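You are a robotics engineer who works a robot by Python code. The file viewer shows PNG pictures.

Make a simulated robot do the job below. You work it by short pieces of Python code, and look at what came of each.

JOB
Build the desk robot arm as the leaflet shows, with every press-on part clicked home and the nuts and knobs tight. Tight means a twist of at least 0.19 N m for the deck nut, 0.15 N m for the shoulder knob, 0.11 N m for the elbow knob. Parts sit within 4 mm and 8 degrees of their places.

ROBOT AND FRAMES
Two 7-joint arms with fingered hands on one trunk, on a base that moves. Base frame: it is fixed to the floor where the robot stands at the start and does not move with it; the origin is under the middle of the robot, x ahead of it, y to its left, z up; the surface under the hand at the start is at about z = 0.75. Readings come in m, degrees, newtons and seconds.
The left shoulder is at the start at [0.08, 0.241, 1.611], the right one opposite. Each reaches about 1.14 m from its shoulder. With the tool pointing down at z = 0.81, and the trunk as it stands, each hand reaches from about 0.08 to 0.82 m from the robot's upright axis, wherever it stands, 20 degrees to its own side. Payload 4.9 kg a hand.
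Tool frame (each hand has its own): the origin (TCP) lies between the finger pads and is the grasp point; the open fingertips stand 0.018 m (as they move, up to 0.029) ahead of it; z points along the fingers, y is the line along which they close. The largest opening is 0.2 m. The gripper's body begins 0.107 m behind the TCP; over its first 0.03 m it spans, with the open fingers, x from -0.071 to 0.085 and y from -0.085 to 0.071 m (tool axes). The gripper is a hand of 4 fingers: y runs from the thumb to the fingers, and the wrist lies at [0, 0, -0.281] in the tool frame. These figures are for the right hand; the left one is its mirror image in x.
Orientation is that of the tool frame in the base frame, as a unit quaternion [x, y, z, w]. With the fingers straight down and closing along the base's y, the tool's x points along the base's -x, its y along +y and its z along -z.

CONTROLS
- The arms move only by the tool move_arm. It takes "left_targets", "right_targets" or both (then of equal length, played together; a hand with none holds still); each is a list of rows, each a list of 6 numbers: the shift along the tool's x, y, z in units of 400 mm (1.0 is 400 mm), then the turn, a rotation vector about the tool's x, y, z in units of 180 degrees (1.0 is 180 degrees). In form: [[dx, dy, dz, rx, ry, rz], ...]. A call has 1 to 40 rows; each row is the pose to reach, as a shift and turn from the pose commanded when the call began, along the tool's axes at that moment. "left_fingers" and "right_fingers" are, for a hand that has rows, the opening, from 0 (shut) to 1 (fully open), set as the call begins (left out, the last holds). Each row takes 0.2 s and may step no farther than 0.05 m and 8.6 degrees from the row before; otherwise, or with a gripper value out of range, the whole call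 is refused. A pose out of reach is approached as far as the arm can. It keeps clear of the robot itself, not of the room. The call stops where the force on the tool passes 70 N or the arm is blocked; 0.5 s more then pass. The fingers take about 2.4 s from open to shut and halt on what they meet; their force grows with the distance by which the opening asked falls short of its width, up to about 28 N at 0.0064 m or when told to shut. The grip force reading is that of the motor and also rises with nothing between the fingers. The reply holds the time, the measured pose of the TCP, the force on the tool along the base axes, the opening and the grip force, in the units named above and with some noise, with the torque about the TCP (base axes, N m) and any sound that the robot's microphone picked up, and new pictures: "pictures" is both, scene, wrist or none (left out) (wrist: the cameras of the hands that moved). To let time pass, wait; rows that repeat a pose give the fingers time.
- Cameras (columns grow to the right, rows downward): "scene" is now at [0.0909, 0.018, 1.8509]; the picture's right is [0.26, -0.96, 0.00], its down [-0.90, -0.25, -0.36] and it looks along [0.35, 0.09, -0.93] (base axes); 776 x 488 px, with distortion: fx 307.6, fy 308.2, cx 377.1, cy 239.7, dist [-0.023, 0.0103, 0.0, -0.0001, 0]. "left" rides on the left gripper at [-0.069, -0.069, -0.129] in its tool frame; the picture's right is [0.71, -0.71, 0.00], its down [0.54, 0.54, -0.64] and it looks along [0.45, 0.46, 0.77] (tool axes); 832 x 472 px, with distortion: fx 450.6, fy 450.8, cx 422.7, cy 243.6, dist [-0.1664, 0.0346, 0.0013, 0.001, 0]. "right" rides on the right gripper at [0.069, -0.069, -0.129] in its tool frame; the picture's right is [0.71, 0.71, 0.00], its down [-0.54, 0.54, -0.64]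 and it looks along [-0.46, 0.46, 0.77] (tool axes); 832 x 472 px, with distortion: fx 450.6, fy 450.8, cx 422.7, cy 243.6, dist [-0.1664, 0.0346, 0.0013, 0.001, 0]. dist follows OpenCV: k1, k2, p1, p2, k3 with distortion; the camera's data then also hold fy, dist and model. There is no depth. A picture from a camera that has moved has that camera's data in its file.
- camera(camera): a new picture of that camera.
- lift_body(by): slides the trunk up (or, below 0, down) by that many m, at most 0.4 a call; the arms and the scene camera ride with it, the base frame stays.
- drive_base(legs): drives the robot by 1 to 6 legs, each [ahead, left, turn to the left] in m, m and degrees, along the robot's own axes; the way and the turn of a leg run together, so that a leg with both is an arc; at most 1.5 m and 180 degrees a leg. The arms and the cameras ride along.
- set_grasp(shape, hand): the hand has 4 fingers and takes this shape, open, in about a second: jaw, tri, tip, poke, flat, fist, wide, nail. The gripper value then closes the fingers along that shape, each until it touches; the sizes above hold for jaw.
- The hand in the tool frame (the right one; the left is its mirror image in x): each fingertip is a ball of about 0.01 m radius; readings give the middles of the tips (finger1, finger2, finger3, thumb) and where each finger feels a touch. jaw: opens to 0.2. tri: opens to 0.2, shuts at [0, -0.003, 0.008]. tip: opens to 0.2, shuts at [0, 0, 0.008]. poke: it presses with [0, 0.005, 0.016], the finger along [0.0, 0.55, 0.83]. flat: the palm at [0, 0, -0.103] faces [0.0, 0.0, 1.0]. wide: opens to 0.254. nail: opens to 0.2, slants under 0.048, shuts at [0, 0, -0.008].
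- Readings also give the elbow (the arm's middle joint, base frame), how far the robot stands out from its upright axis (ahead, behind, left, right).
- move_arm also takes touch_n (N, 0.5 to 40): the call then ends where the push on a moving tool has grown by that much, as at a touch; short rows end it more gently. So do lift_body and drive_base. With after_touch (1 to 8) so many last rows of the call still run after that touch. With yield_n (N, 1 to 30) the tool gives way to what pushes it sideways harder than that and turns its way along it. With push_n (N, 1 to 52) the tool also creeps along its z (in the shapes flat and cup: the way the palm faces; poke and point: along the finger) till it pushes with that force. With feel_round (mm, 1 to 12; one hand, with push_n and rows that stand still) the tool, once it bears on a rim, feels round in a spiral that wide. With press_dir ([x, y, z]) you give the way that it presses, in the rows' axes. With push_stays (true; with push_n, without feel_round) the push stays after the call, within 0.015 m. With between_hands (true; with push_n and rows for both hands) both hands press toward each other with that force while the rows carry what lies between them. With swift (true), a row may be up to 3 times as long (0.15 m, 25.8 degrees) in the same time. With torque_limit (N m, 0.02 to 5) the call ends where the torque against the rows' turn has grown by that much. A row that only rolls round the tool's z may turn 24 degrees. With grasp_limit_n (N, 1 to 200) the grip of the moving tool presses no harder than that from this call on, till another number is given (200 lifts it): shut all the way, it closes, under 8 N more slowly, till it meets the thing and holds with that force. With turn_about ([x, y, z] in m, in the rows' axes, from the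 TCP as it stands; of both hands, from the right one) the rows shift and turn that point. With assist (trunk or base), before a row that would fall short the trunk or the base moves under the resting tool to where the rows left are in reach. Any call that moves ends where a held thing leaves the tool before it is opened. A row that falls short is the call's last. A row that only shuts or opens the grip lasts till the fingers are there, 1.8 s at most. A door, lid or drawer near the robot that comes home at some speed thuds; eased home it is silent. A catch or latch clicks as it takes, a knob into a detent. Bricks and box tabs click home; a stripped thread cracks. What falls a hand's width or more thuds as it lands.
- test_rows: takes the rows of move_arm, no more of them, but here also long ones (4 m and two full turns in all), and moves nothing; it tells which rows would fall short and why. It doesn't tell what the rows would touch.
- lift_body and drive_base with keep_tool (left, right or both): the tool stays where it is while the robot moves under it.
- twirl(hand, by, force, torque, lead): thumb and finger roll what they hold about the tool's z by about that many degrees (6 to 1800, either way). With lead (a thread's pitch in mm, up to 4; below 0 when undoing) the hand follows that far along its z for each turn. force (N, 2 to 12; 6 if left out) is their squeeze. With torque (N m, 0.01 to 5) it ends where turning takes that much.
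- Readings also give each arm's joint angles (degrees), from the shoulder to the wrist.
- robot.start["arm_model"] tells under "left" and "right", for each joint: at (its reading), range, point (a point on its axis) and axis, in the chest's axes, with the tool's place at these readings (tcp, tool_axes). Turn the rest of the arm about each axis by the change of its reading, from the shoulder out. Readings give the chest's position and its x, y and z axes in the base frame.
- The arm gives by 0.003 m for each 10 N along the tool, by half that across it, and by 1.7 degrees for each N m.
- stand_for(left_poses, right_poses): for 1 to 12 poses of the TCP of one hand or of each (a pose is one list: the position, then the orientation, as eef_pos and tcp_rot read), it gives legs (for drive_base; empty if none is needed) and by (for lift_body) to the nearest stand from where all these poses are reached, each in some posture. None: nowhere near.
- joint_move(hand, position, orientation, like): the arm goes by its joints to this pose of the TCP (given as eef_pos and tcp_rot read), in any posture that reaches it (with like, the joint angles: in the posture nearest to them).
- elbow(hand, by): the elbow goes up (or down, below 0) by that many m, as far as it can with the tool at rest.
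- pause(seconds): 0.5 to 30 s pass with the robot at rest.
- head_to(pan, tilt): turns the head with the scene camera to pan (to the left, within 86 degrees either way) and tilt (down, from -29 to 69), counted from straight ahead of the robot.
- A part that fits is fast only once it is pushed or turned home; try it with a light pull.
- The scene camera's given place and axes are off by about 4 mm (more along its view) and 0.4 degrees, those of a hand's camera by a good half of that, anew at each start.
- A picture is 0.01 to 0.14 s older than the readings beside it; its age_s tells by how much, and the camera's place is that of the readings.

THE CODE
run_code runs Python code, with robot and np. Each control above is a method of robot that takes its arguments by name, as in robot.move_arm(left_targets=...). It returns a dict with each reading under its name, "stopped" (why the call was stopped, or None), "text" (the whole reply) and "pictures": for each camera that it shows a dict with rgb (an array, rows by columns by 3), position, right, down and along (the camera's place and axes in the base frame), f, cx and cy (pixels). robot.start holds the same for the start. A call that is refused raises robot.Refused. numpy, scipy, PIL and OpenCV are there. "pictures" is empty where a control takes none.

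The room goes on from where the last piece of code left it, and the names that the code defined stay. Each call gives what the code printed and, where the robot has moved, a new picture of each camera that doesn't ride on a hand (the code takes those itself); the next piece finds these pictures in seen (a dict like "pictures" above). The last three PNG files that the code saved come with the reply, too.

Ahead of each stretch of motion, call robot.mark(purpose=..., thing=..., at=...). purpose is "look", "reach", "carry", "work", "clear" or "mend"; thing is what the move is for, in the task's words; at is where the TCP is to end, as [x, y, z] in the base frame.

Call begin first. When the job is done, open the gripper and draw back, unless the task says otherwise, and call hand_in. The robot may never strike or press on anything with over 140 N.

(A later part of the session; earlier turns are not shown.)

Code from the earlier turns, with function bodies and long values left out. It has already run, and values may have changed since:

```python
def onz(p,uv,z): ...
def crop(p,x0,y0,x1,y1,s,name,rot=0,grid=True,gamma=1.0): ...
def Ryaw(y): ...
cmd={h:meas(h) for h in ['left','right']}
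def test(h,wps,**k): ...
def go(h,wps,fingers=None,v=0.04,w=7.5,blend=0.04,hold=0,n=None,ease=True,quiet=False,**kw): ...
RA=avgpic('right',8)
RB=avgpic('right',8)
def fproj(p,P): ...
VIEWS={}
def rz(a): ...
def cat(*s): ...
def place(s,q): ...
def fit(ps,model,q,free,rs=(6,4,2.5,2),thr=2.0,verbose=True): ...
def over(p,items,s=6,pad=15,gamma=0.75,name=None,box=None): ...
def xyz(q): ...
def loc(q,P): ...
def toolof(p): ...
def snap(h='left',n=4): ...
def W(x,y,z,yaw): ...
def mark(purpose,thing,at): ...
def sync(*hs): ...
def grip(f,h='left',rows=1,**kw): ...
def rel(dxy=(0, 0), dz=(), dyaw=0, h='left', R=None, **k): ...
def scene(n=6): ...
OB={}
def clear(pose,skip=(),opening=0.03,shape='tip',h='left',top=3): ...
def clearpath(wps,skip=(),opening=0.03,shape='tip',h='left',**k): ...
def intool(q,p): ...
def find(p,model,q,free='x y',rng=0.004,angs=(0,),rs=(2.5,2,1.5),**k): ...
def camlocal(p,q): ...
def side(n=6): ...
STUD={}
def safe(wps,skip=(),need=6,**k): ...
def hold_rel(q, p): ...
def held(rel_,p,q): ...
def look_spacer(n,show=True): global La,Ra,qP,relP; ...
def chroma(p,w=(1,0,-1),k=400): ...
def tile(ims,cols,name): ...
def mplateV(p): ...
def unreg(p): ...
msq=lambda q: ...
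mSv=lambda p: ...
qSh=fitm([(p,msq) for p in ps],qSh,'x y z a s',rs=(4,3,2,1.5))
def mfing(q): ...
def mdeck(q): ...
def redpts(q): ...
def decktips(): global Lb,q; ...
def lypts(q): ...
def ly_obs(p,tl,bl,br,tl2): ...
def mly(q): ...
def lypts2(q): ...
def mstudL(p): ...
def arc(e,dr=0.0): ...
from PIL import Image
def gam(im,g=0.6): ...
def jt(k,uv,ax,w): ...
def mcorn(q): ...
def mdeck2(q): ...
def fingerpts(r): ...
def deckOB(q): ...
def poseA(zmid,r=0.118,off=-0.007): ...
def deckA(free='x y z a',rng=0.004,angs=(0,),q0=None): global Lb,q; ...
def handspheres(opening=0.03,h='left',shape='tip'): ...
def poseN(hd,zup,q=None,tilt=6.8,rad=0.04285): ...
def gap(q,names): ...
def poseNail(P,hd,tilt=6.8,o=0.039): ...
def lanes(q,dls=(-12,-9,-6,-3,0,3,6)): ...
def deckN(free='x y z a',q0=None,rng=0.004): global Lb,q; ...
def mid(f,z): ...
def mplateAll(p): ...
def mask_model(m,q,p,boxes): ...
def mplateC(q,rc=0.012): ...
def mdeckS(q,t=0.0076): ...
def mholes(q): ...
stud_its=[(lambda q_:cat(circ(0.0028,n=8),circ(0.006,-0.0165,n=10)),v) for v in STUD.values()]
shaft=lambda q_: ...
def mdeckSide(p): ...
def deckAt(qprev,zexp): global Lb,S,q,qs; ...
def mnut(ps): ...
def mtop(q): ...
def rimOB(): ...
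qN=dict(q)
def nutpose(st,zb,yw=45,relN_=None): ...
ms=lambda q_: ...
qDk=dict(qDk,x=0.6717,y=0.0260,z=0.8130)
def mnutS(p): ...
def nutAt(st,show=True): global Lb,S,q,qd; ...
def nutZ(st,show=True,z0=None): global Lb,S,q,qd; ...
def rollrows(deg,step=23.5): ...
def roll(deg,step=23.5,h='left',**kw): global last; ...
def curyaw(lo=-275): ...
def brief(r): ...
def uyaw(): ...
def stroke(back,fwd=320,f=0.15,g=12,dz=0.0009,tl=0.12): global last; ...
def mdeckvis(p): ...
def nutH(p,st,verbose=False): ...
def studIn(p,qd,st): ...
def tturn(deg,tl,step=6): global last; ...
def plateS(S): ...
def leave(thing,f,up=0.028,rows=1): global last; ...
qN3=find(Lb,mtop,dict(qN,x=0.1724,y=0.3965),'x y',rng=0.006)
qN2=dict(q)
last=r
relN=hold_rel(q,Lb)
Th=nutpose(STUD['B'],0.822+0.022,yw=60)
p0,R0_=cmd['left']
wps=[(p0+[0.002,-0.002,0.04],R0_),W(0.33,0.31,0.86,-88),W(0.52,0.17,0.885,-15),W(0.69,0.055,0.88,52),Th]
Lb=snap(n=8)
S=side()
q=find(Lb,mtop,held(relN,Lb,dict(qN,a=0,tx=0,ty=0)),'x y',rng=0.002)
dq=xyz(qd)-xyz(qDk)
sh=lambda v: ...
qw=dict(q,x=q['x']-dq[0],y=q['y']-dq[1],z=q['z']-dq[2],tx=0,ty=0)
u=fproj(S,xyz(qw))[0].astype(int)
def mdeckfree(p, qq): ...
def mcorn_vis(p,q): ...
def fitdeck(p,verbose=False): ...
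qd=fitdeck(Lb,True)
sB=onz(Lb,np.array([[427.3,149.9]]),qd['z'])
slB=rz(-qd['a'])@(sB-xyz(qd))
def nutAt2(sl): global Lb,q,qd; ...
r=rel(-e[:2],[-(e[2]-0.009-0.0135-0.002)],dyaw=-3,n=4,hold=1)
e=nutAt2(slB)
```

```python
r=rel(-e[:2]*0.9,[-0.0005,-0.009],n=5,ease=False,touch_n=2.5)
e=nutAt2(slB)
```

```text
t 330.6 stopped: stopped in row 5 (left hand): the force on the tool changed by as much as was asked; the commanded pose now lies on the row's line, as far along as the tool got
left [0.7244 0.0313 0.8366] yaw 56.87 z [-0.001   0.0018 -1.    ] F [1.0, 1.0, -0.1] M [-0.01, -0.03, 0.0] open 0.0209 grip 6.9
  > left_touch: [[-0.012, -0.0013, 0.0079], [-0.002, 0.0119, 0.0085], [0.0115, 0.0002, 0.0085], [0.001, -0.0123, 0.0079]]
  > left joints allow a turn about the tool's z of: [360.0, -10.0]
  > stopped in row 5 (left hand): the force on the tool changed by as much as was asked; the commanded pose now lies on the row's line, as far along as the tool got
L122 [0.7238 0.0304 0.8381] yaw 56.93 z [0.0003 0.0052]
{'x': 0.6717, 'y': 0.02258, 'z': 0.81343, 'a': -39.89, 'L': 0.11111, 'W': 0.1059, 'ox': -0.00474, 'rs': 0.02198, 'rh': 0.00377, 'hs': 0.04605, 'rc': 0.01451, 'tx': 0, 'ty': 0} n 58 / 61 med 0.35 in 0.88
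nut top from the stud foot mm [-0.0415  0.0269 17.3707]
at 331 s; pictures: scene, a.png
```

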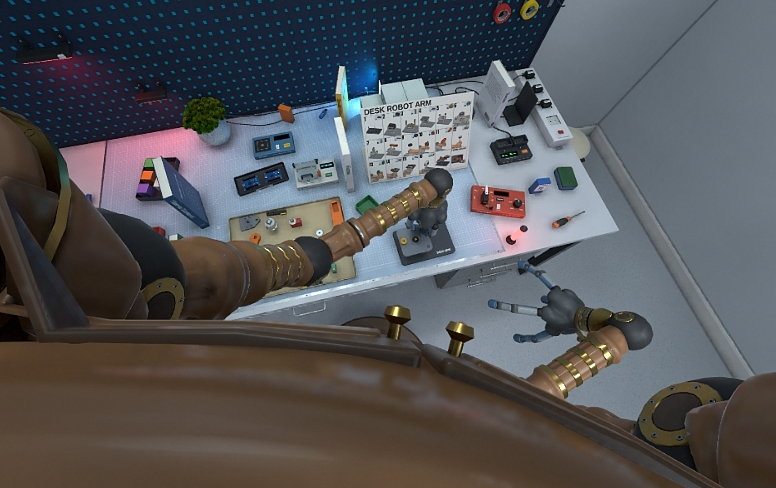

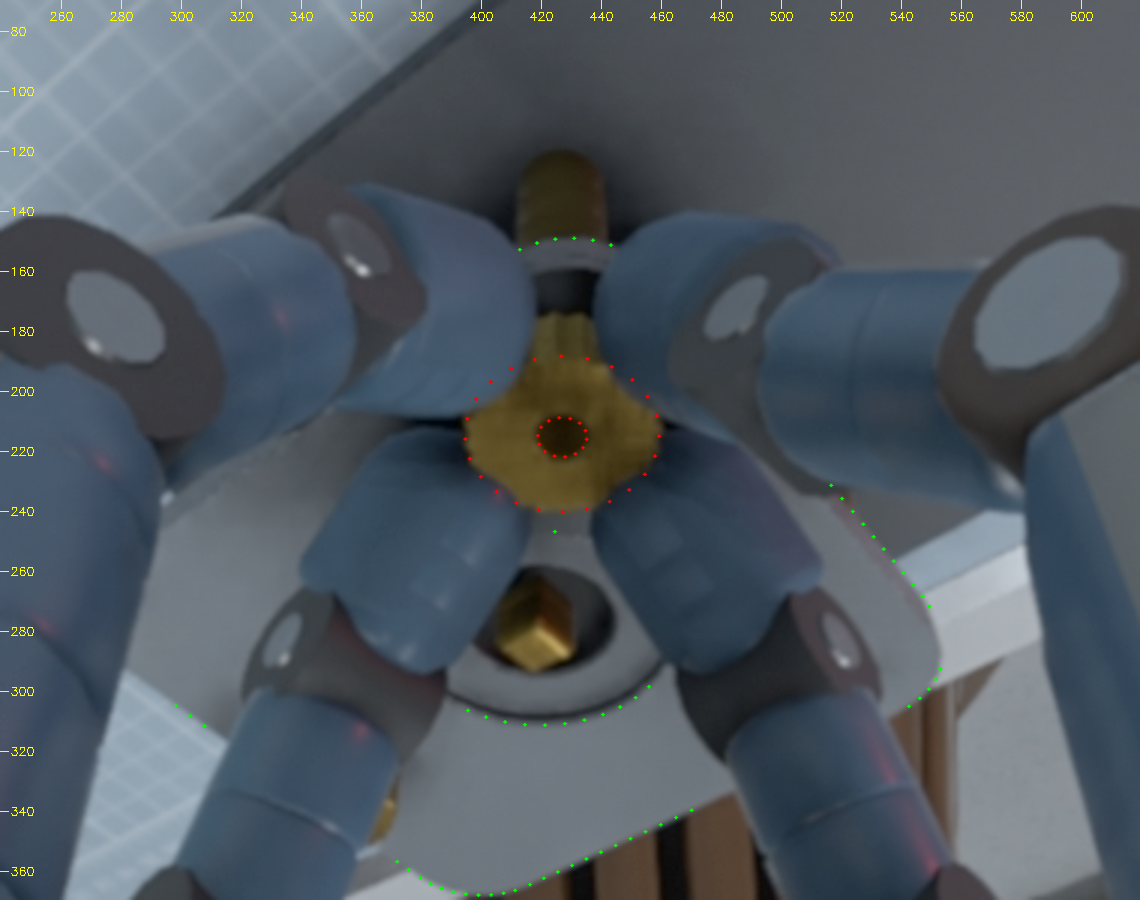

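```python
mark('work','deck nut',[STUD['B']['x'],STUD['B']['y'],0.834])
def hstate(sl):
    global Lb,qd
    Lb=snap(n=2); qd=fitdeck(Lb); sp=loc(qd,sl)[0]; t,R=toolof(Lb)
    qq=find(Lb,mtop,dict(qN,x=sp[0],y=sp[1],z=t[2]-0.007),'x y',rng=0.003,verbose=False)
    d=xyz(qq)-Lb['position']; dh=d[:2]/np.linalg.norm(d[:2]); s=((sp[:2]-Lb['position'][:2])@dh)/np.linalg.norm(d[:2]); P=Lb['position']+d*s
    print('   nut top over deck %.1f, TCP over deck %.1f, stud in tool'%((P[2]-qd['z'])*1000,(t[2]-qd['z'])*1000),np.round(R.inv().apply(sp-t)[:2]*1000,1)); return t[2]-qd['z']
r=roll(340,torque_limit=0.12); brief(r); hz=hstate(slB)
for i in range(2):
    if r['stopped']: break
    r=stroke(340,340,f=0.16,dz=0.0009); hz=hstate(slB); print(np.round(np.array(r['left_fingertips'])*1000,1).tolist())
Image.fromarray(gam(Lb['rgb'])).resize((1664,944),Image.BICUBIC).save('a.png')
```

```text
t 334.2 yaw 76.4 F [3.1, -1.8, -3.1] M [-0.02, -0.03, 0.03] open 0.0210 grip 7.3  []
L123 [0.7225 0.0313 0.8377] yaw 76.43 z [ 0.0023 -0.0008]
   nut top over deck 16.1, TCP over deck 23.1, stud in tool [ 0.3 -0.7]
grip 9.8 [[-0.013, 0.0, 0.0078], [0.0007, 0.0123, 0.0082], [0.0117, -0.0012, 0.0082], [-0.0005, -0.0134, 0.0081]]
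t 344.9 yaw 76.3 F [1.8, -3.0, -0.4] M [-0.06, -0.02, 0.03] open 0.0204 grip 11.8  []
L124 [0.7233 0.0324 0.8357] yaw 76.29 z [ 0.0015 -0.0028]
   nut top over deck 15.7, TCP over deck 21.8, stud in tool [ 0.5 -1. ]
[[-19.6, -0.7, 7.8], [-0.6, 19.1, 7.1], [19.8, -1.9, 7.4], [0.3, -19.6, 7.1]]
grip 11.9 [[-0.0127, -0.0016, 0.0079], [-0.0008, 0.0123, 0.0072], [0.0124, -0.0012, 0.008], [-0.0015, -0.013, 0.0084]]
t 355.1 yaw 76.7 F [0.0, -1.8, 0.4] M [-0.02, 0.0, 0.02] open 0.0218 grip 11.7  []
L125 [0.7227 0.0317 0.8366] yaw 76.67 z [ 0.0066 -0.0005]
   nut top over deck 14.1, TCP over deck 21.9, stud in tool [ 0.3 -1.8]
[[-19.3, 0.0, 8.2], [-1.9, 17.9, 7.0], [19.0, -0.4, 8.7], [0.0, -20.5, 8.4]]
at 355 s; pictures: scene, a.png
```

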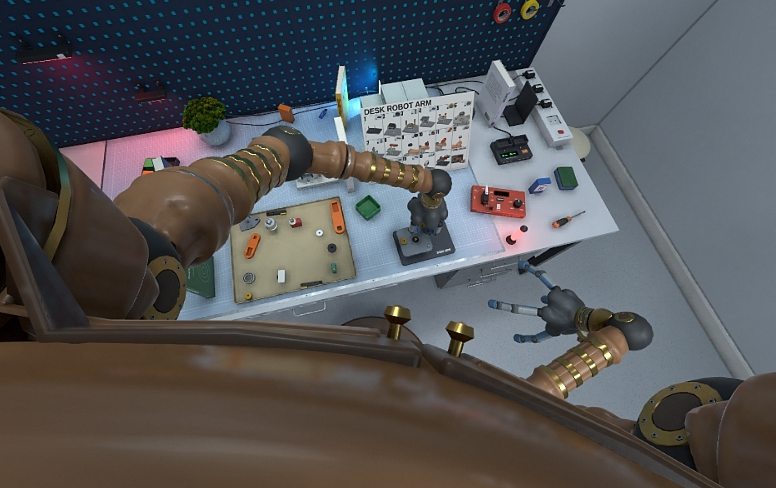

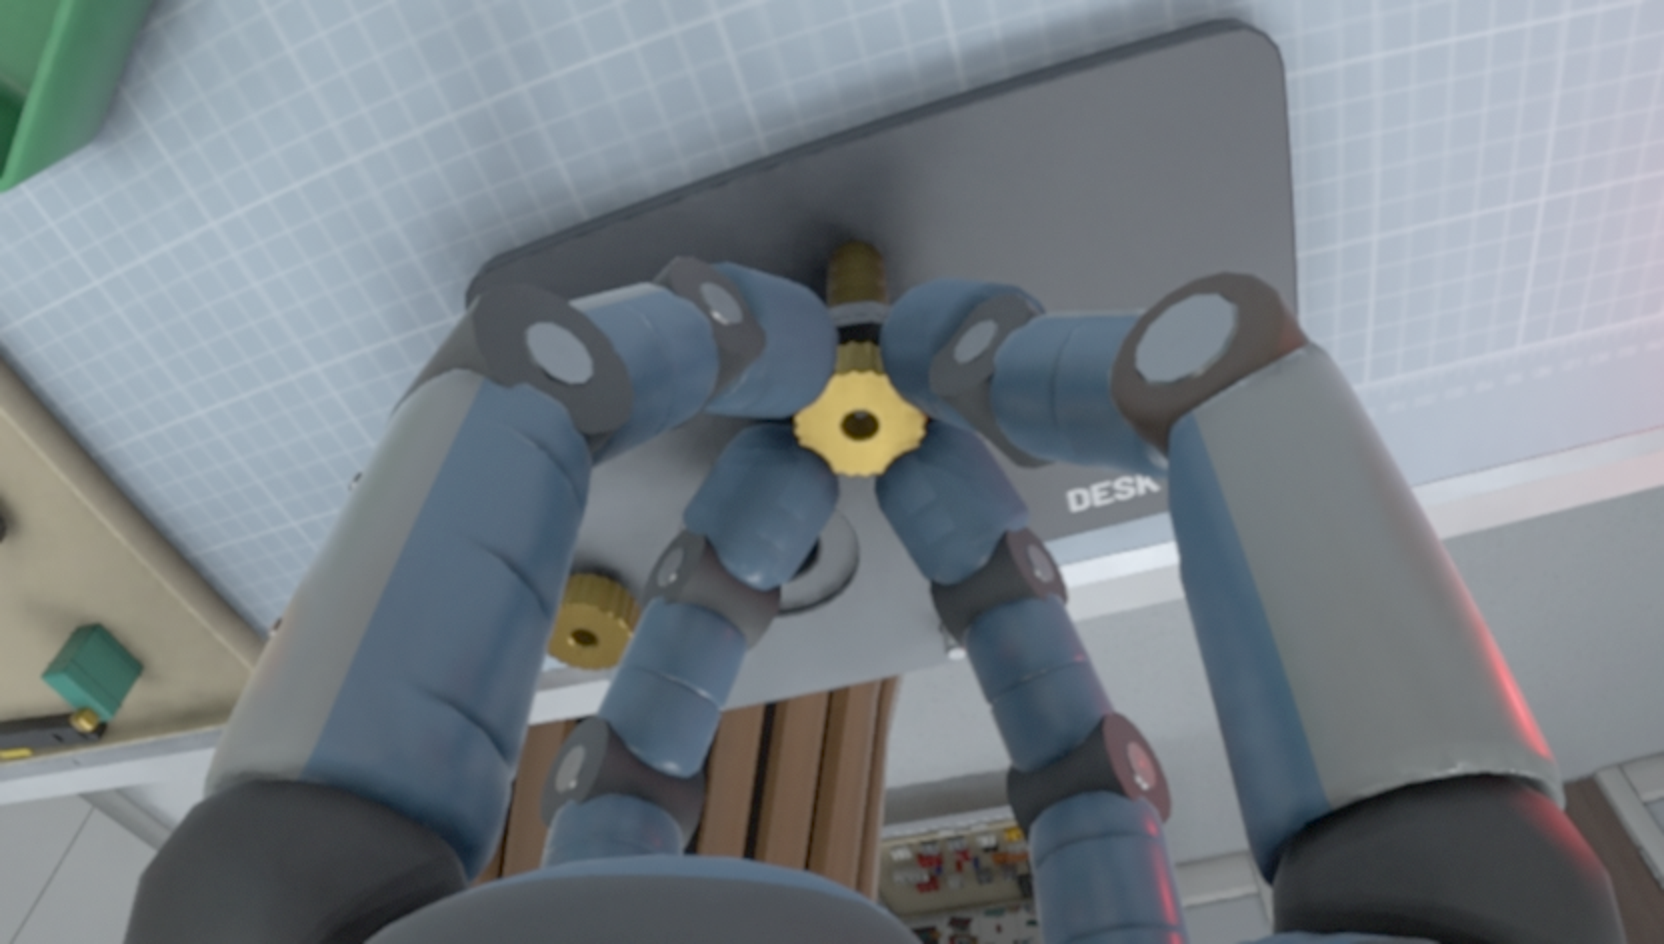

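```python
print(last['left_elbow'],last['left_joint angles'])
r=stroke(315,305,f=0.16,dz=0.0003); hz=hstate(slB); print(last['left_elbow'],last['left_joint angles'])
if not r['stopped']:
    r=stroke(305,305,f=0.16,dz=0.0); hz=hstate(slB)
print(np.round(np.array(r['left_fingertips'])*1000,1).tolist(),r.get('left_touch'))
Image.fromarray(gam(Lb['rgb'])).resize((1664,944),Image.BICUBIC).save('a.png')
```

```text
[0.4629, 0.2884, 1.3251] [15.5, 51.7, -109.7, 71.3, 55.3, -63.0, -142.2]
grip 9.0 [[-0.0126, 0.0, 0.0079], [0.0, 0.0117, 0.0071], [0.0121, 0.001, 0.0082], [0.0009, -0.0135, 0.0087]]
t 363.9 yaw 86.5 F [4.8, -3.0, 0.6] M [-0.02, -0.08, 0.02] open 0.0206 grip 11.9  []
L126 [0.7241 0.0311 0.8354] yaw 86.52 z [0.0045 0.0019]
   nut top over deck 14.2, TCP over deck 22.5, stud in tool [ 0.7 -0.5]
[0.4563, 0.2885, 1.3215] [15.9, 50.5, -108.1, 71.0, 54.0, -64.1, -133.4]
grip 9.4 [[-0.0128, 0.0012, 0.0086], [0.0004, 0.0122, 0.0077], [0.011, 0.0001, 0.0091], [-0.0008, -0.0119, 0.0083]]
t 373.4 yaw 119.2 F [4.7, -2.7, 2.2] M [-0.03, -0.01, 0.25] open 0.0182 grip 12.8 stopped in row 13 (left hand): the torque grew by the amount asked; the commanded pose is now the measured one []
L127 [0.7246 0.0306 0.8369] yaw 119.15 z [0.0025 0.0004]
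   nut top over deck 14.2, TCP over deck 24.8, stud in tool [-0.3  0. ]
[[-20.2, 0.6, 8.7], [1.3, 18.6, 6.9], [18.2, -1.1, 8.0], [1.0, -19.4, 8.9]] [[-0.013, -0.0008, 0.0089], [-0.0011, 0.0116, 0.0089], [0.0108, 0.0003, 0.0086], [-0.0001, -0.0125, 0.0087]]
at 373 s; pictures: scene, a.png
```

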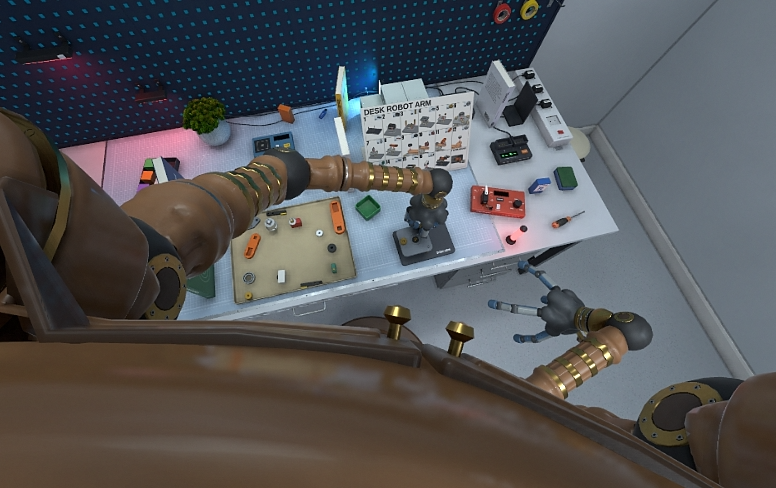

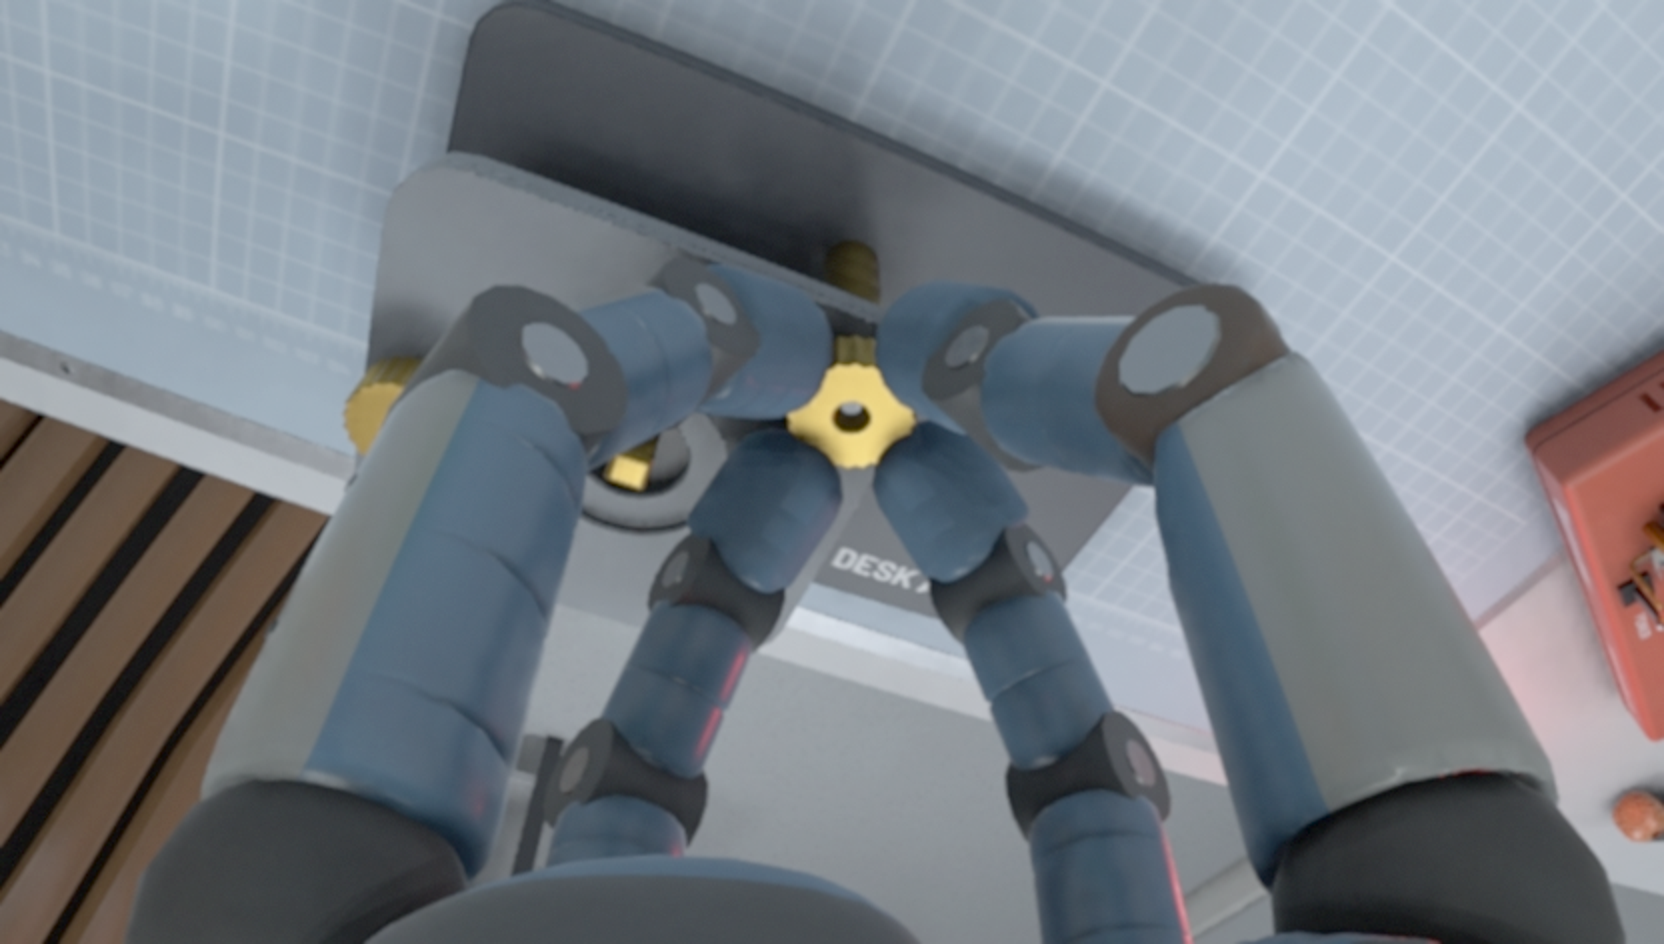

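```python
r=robot.move_arm(left_targets=[[0,0,0.001/0.4,0,0,0],[0,0,0.001/0.4,0,0,1/180],[0,0,0.001/0.4,0,0,2/180],[0,0,0.001/0.4,0,0,3.5/180]],left_fingers=0.0,grasp_limit_n=18,torque_limit=0.16); last=r; brief(r); print(r.get('left_touch'))
S=side(); qq=plateS(S); print(xyz(qq),qq['a'])
```

```text
t 374.7 yaw 115.7 F [3.4, -4.2, 3.6] M [-0.05, 0.02, 0.35] open 0.0189 grip 17.8  []
[[-0.0134, -0.0002, 0.009], [-0.0008, 0.0116, 0.0089], [0.0113, 0.0002, 0.0094], [-0.0012, -0.0135, 0.0095]]
[ 0.702  -0.0004  0.7615] -39.79906138977898
at 375 s; pictures: scene
```

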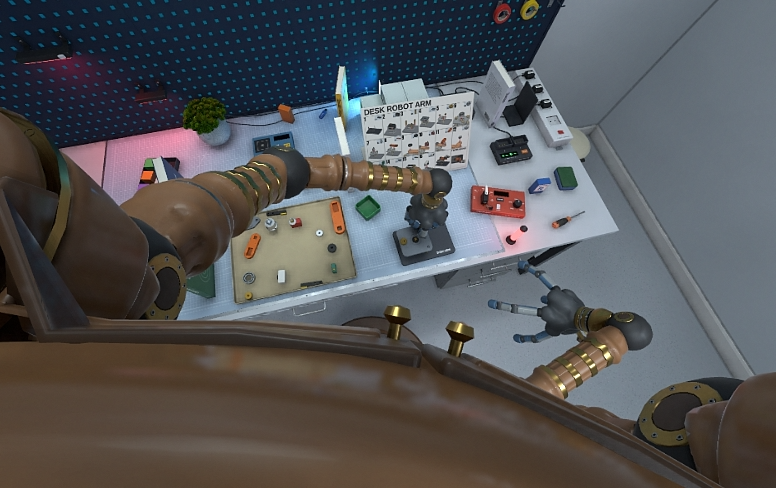

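```python
from PIL import Image
S=scene(); Image.fromarray(S['rgb']).resize((1552,976),Image.LANCZOS).save('a.png')
Sd=side(); Image.fromarray(Sd['rgb']).resize((1248,708),Image.LANCZOS).save('b.png')
print(type(RA),type(RB))
print(qN,qN3,relN,slB)
```

```text
<class 'dict'> <class 'dict'>
{'x': 0.4747298932459629, 'y': 0.18410858657133727, 'z': 0.767, 'r': 0.0122, 'rh': 0.0031, 'h': 0.0105} {'x': 0.17249370125506905, 'y': 0.3955165728989648, 'z': 0.767, 'r': 0.0122, 'rh': 0.0031, 'h': 0.0105} (array([ 0.0001, -0.0006,  0.0073]), Rotation.from_matrix(array([[ 0.0114,  0.9999,  0.0042],
                            [ 0.9999, -0.0114, -0.0032],
                            [-0.0032,  0.0042, -1.    ]]))) [0.0353 0.0389 0.    ]
at 375 s; pictures: a.png, b.png
```

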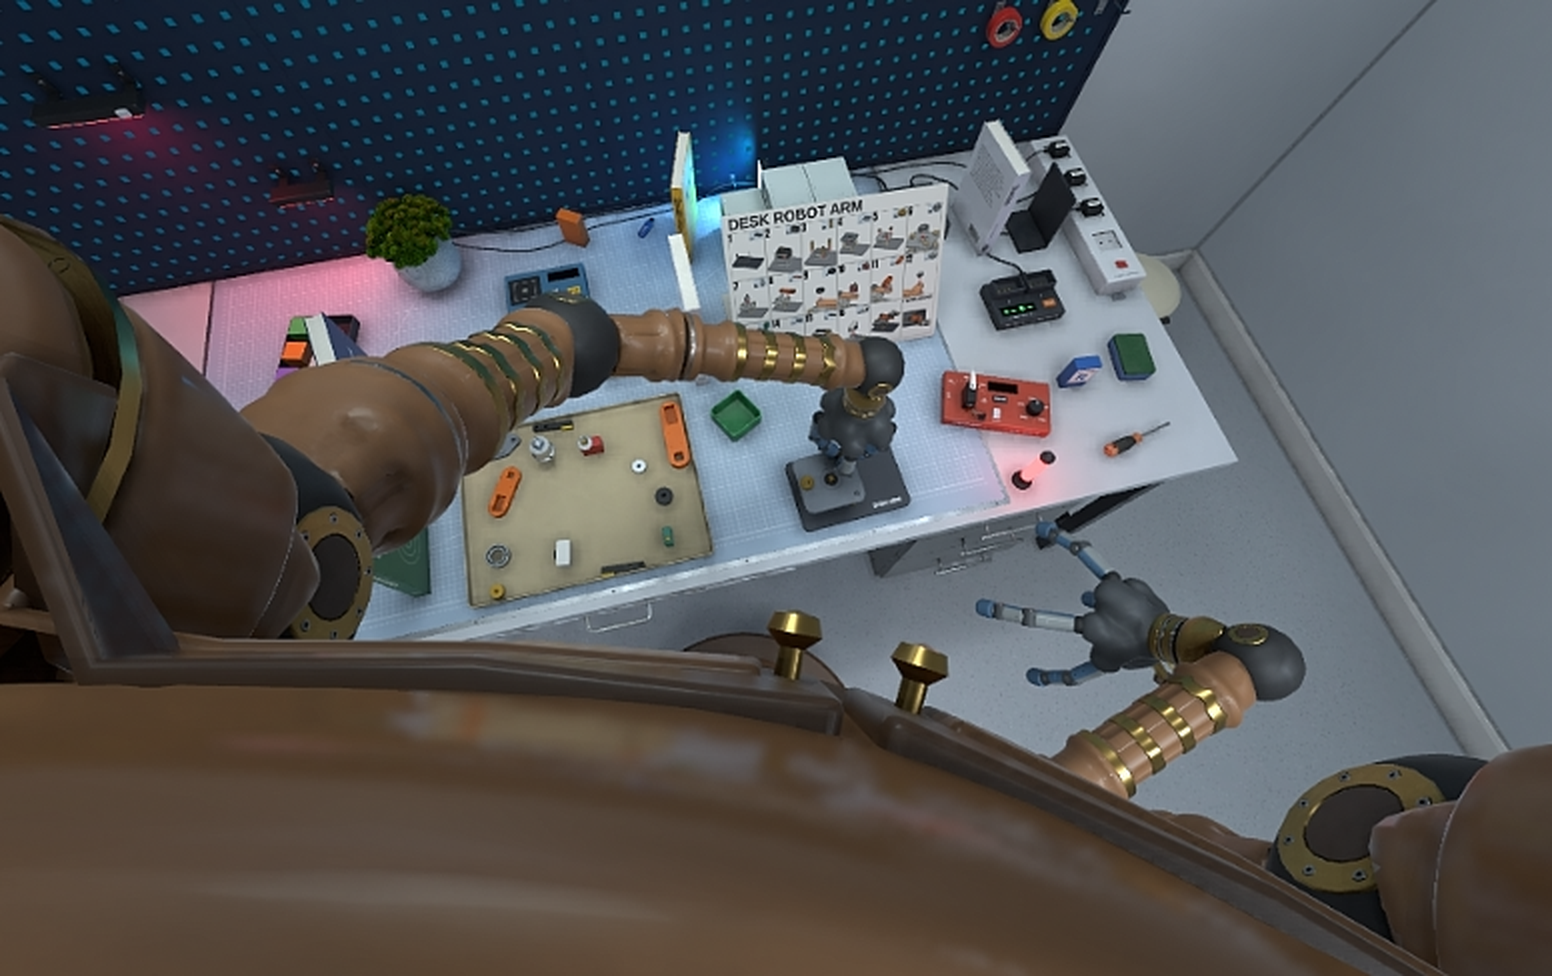

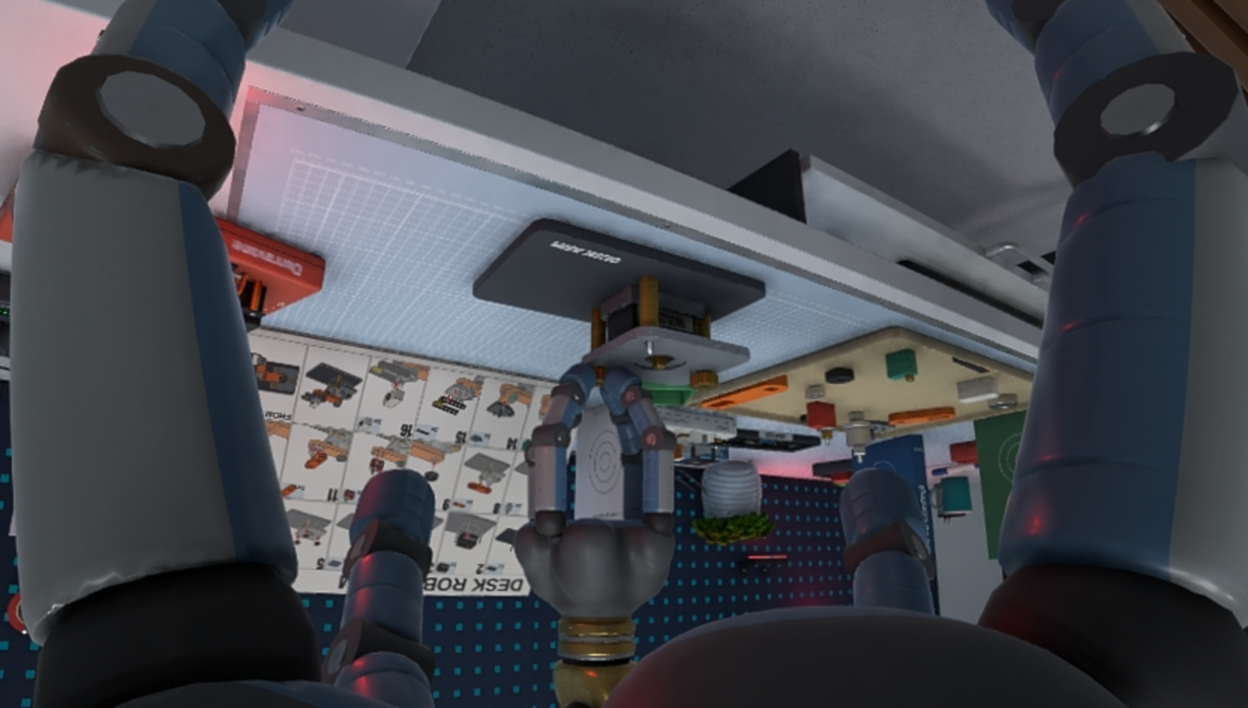

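```python
Image.fromarray(VIEWS['RA']['rgb']).resize((1664,944),Image.LANCZOS).save('a.png')
Image.fromarray(VIEWS['RB']['rgb']).resize((1664,944),Image.LANCZOS).save('b.png')
```

```text
at 375 s; pictures: a.png, b.png
```

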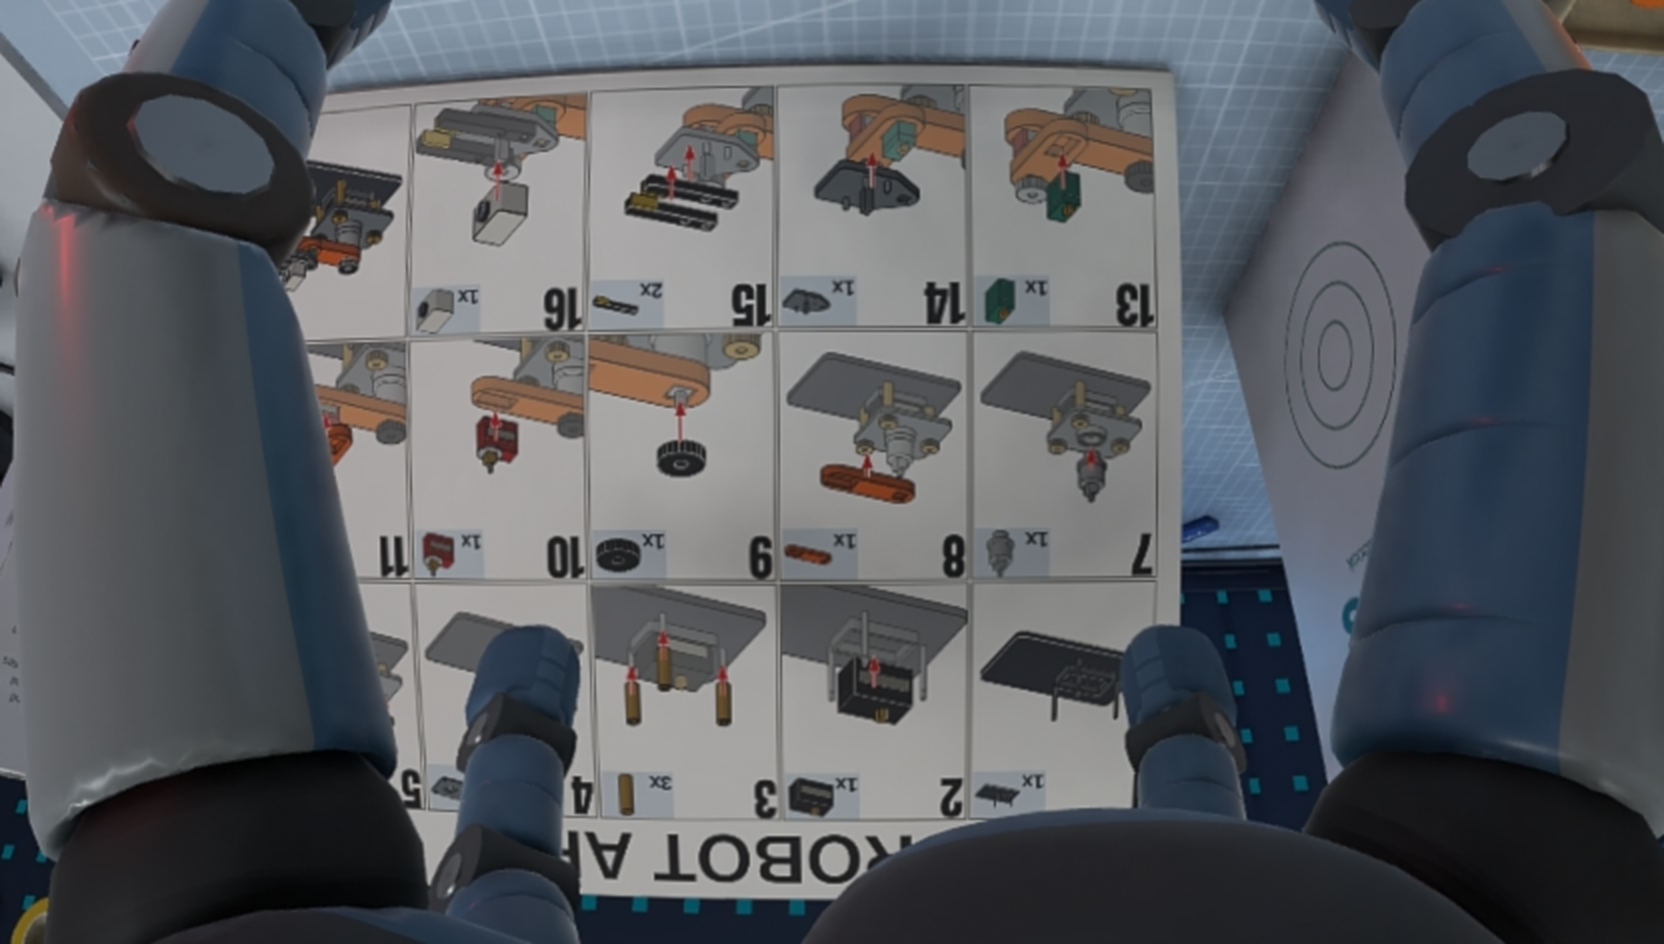

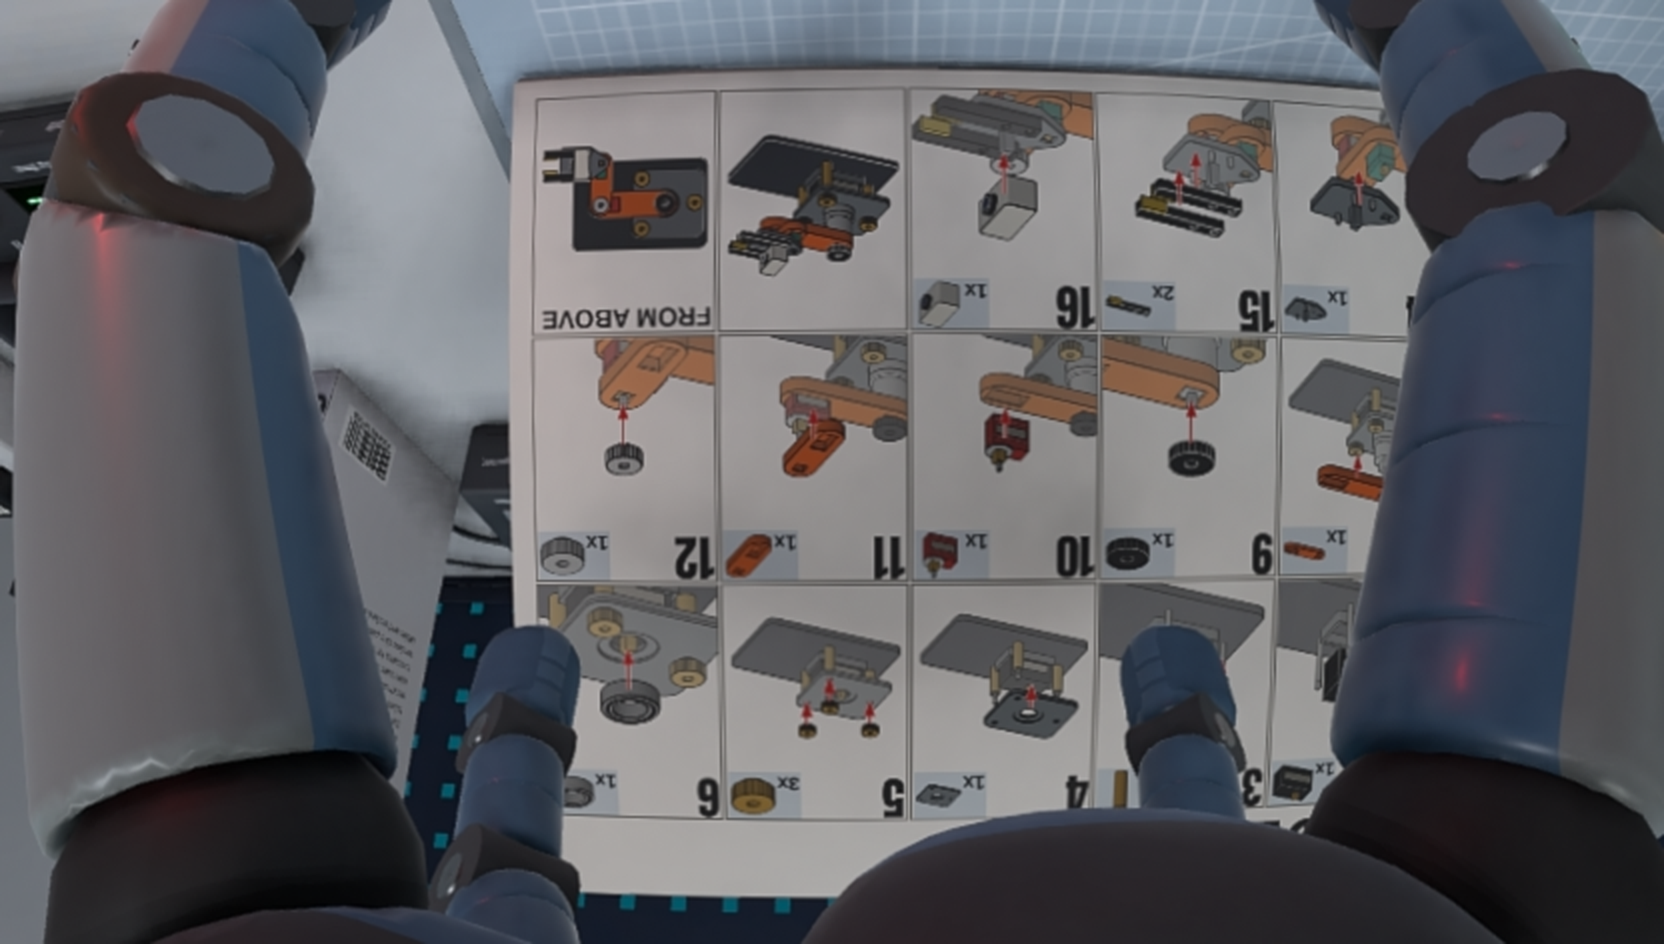

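```python
print(OB['studS'],OB['studB'],OB['studF'])
OB['studB']=np.array([[STUD['B']['x'],STUD['B']['y'],0.0125,0.8275]])
for yw in range(-165,-100,5):
    P=W(qN3['x'],qN3['y'],0.7745,yw)
    print(yw,clear(P,('nut3',),0.036,'tip',top=3),clear(P,('nut3',),0.024,'creep',top=3))
sync('left'); p0,R0_=cmd['left']
wps=[(p0+[0,0,0.03],R0_),W(0.60,0.10,0.90,-225),W(0.35,0.28,0.90,-165),W(qN3['x'],qN3['y'],0.86,-133.5),W(qN3['x'],qN3['y'],0.80,-133.5)]
test('left',wps)
print(clearpath(wps[:4],('studB',),0.2,'tip'))
print(last['left_joint_angles'] if 'left_joint_angles' in last else [k for k in last])
crop(S,220,215,300,310,10,'a.png',gamma=0.8)
```

```text
[[0.6363 0.0548 0.0125 0.8275]] [[0.724  0.0322 0.0065 0.822 ]] [[ 0.674  -0.0277  0.0065  0.822 ]]
-165 [(-8, 'rim'), (29, 'greenbook'), (30, 'brg')] [(-5, 'rim'), (28, 'brg'), (29, 'greenbook')]
-160 [(-6, 'rim'), (33, 'brg'), (37, 'fore')] [(-4, 'rim'), (23, 'brg'), (37, 'fore')]
-155 [(-4, 'rim'), (26, 'fore'), (33, 'brg')] [(-2, 'rim'), (18, 'brg'), (26, 'fore')]
-150 [(-2, 'rim'), (16, 'fore'), (30, 'brg')] [(0, 'rim'), (15, 'brg'), (16, 'fore')]
-145 [(1, 'rim'), (9, 'fore'), (28, 'brg')] [(2, 'rim'), (9, 'fore'), (13, 'brg')]
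-140 [(3, 'rim'), (7, 'fore'), (27, 'brg')] [(4, 'rim'), (7, 'fore'), (12, 'brg')]
-135 [(5, 'rim'), (7, 'fore'), (27, 'brg')] [(6, 'rim'), (7, 'fore'), (12, 'brg')]
-130 [(6, 'rim'), (9, 'fore'), (28, 'brg')] [(6, 'rim'), (9, 'fore'), (13, 'brg')]
-125 [(4, 'rim'), (16, 'fore'), (30, 'brg')] [(4, 'rim'), (16, 'brg'), (16, 'fore')]
-120 [(1, 'rim'), (26, 'fore'), (33, 'brg')] [(2, 'rim'), (19, 'brg'), (26, 'fore')]
-115 [(-1, 'rim'), (32, 'brg'), (38, 'fore')] [(0, 'rim'), (24, 'brg'), (38, 'fore')]
-110 [(-3, 'rim'), (30, 'brg'), (50, 'fore')] [(-1, 'rim'), (29, 'brg'), (50, 'fore')]
-105 [(-5, 'rim'), (27, 'brg'), (44, 'greenbook')] [(-3, 'rim'), (27, 'brg'), (44, 'greenbook')]
22 every row is in reach
left fingertips at the last pose, as now bent (base frame): [[0.158, 0.382, 0.791], [0.185, 0.385, 0.792], [0.183, 0.411, 0.791], [0.158, 0.41, 0.791]]
[(10, 'deck'), (18, 'greenbook'), (33, 'studF'), (49, 'studS')]
['stopped', 'text', 't', 'left_eef_pos', 'left_tcp_rot', 'left_force', 'left_moment', 'left_opening', 'left_grip_force', 'left_shape', 'left_fingertips', 'left_touch', 'left_joint angles', 'left_elbow', 'right_eef_pos', 'right_tcp_rot', 'right_force', 'right_moment', 'right_opening', 'right_grip_force', 'right_shape', 'right_fingertips', 'right_joint angles', 'right_elbow', "left joints allow a turn about the tool's z of", 'trunk travel left (down, up)', 'robot x, y, heading', 'stands out', 'chest position', 'chest axes', 'head pan, tilt', 'pictures']
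at 375 s; pictures: scene, a.png
```

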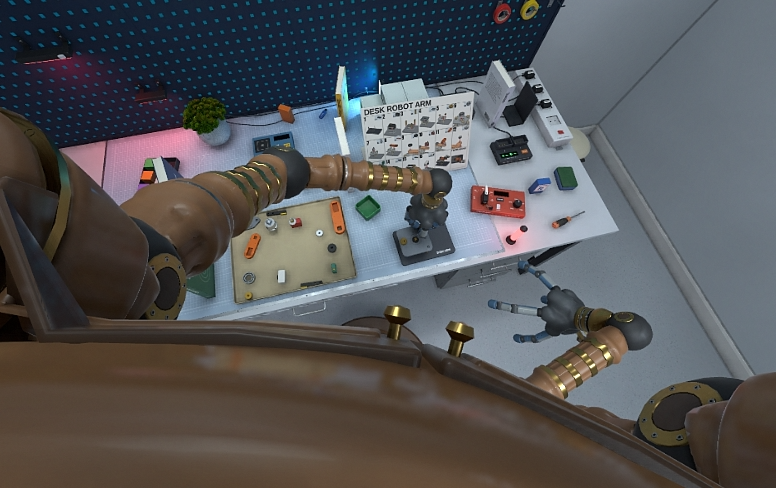

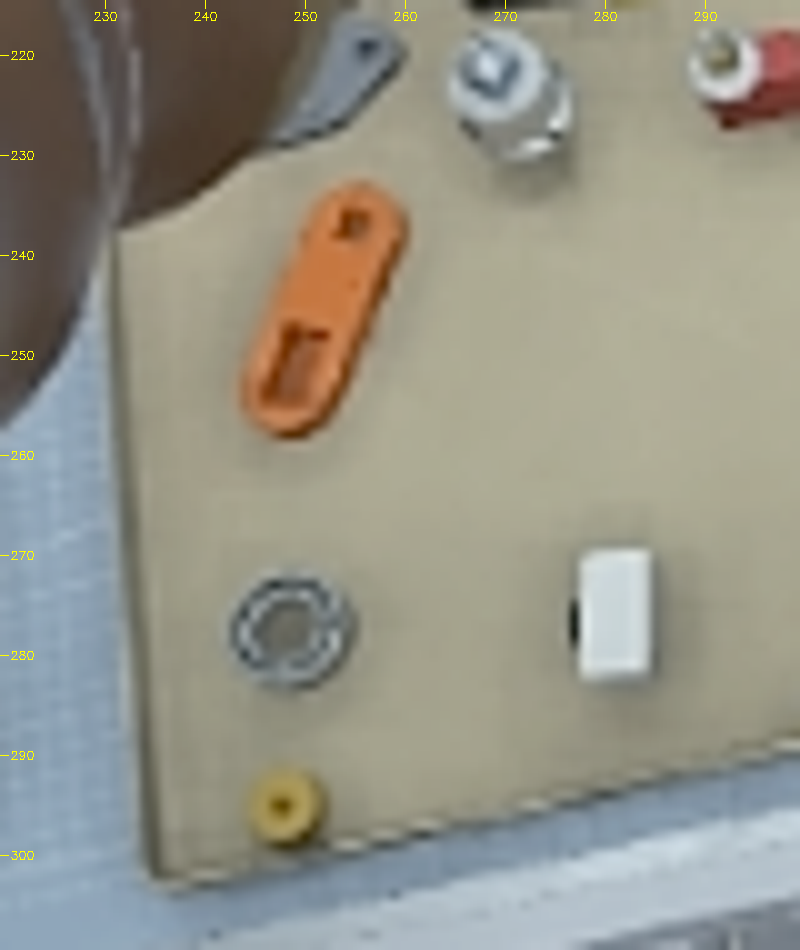

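```python
u=leave('deck nut',0.17)
r=go('left',[u,(u[0]+[-0.03,0.02,0.02],Ryaw(-238))],v=0.03,blend=0.02)
r=robot.set_grasp(shape='tip',hand='left'); last=r
YW=-129
wps=[W(0.52,0.14,0.90,-205),W(0.30,0.31,0.89,-150),W(qN3['x']+0.004,qN3['y']-0.002,0.85,YW),W(qN3['x'],qN3['y'],0.805,YW)]
safe(wps[:2],(),opening=0.2)
mark('reach','deck nut',[qN3['x'],qN3['y'],0.774])
r=go('left',wps,fingers=0.19,v=0.04,blend=0.05)
La=snap(); q=find(La,mtop,dict(qN3,a=0),'x y',rng=0.006); over(La,[(mtop,q)],s=2,box=(0,0,832,472),name='a.png')
```

```text
t 377.9 stopped: None
left [0.6935 0.0519 0.8827] yaw 121.85 z [ 0.0027  0.0008 -1.    ] F [0.2, 0.7, -0.1] M [-0.01, 0.01, 0.02] open 0.0333 grip 0.0
  > left joints allow a turn about the tool's z of: [90.0, -300.0]
clearance [(55, 'deck'), (59, 'studB'), (63, 'studS'), (72, 'studF')]
t 386.2 stopped: None
left [0.1691 0.397  0.8049] yaw -129.33 z [-0.0009  0.0018 -1.    ] F [0.5, -0.3, 0.5] M [-0.01, -0.01, 0.05] open 0.0388 grip 0.0
  > left joints allow a turn about the tool's z of: [140.0, 0.0]
L128 [0.1715 0.3975 0.8055] yaw -129.28 z [-0.0001  0.0002]
{'x': 0.17286, 'y': 0.39631, 'z': 0.767, 'r': 0.0122, 'rh': 0.0031, 'h': 0.0105, 'a': 0} n 33 / 38 med 0.52 in 0.67
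at 386 s; pictures: scene, a.png
```

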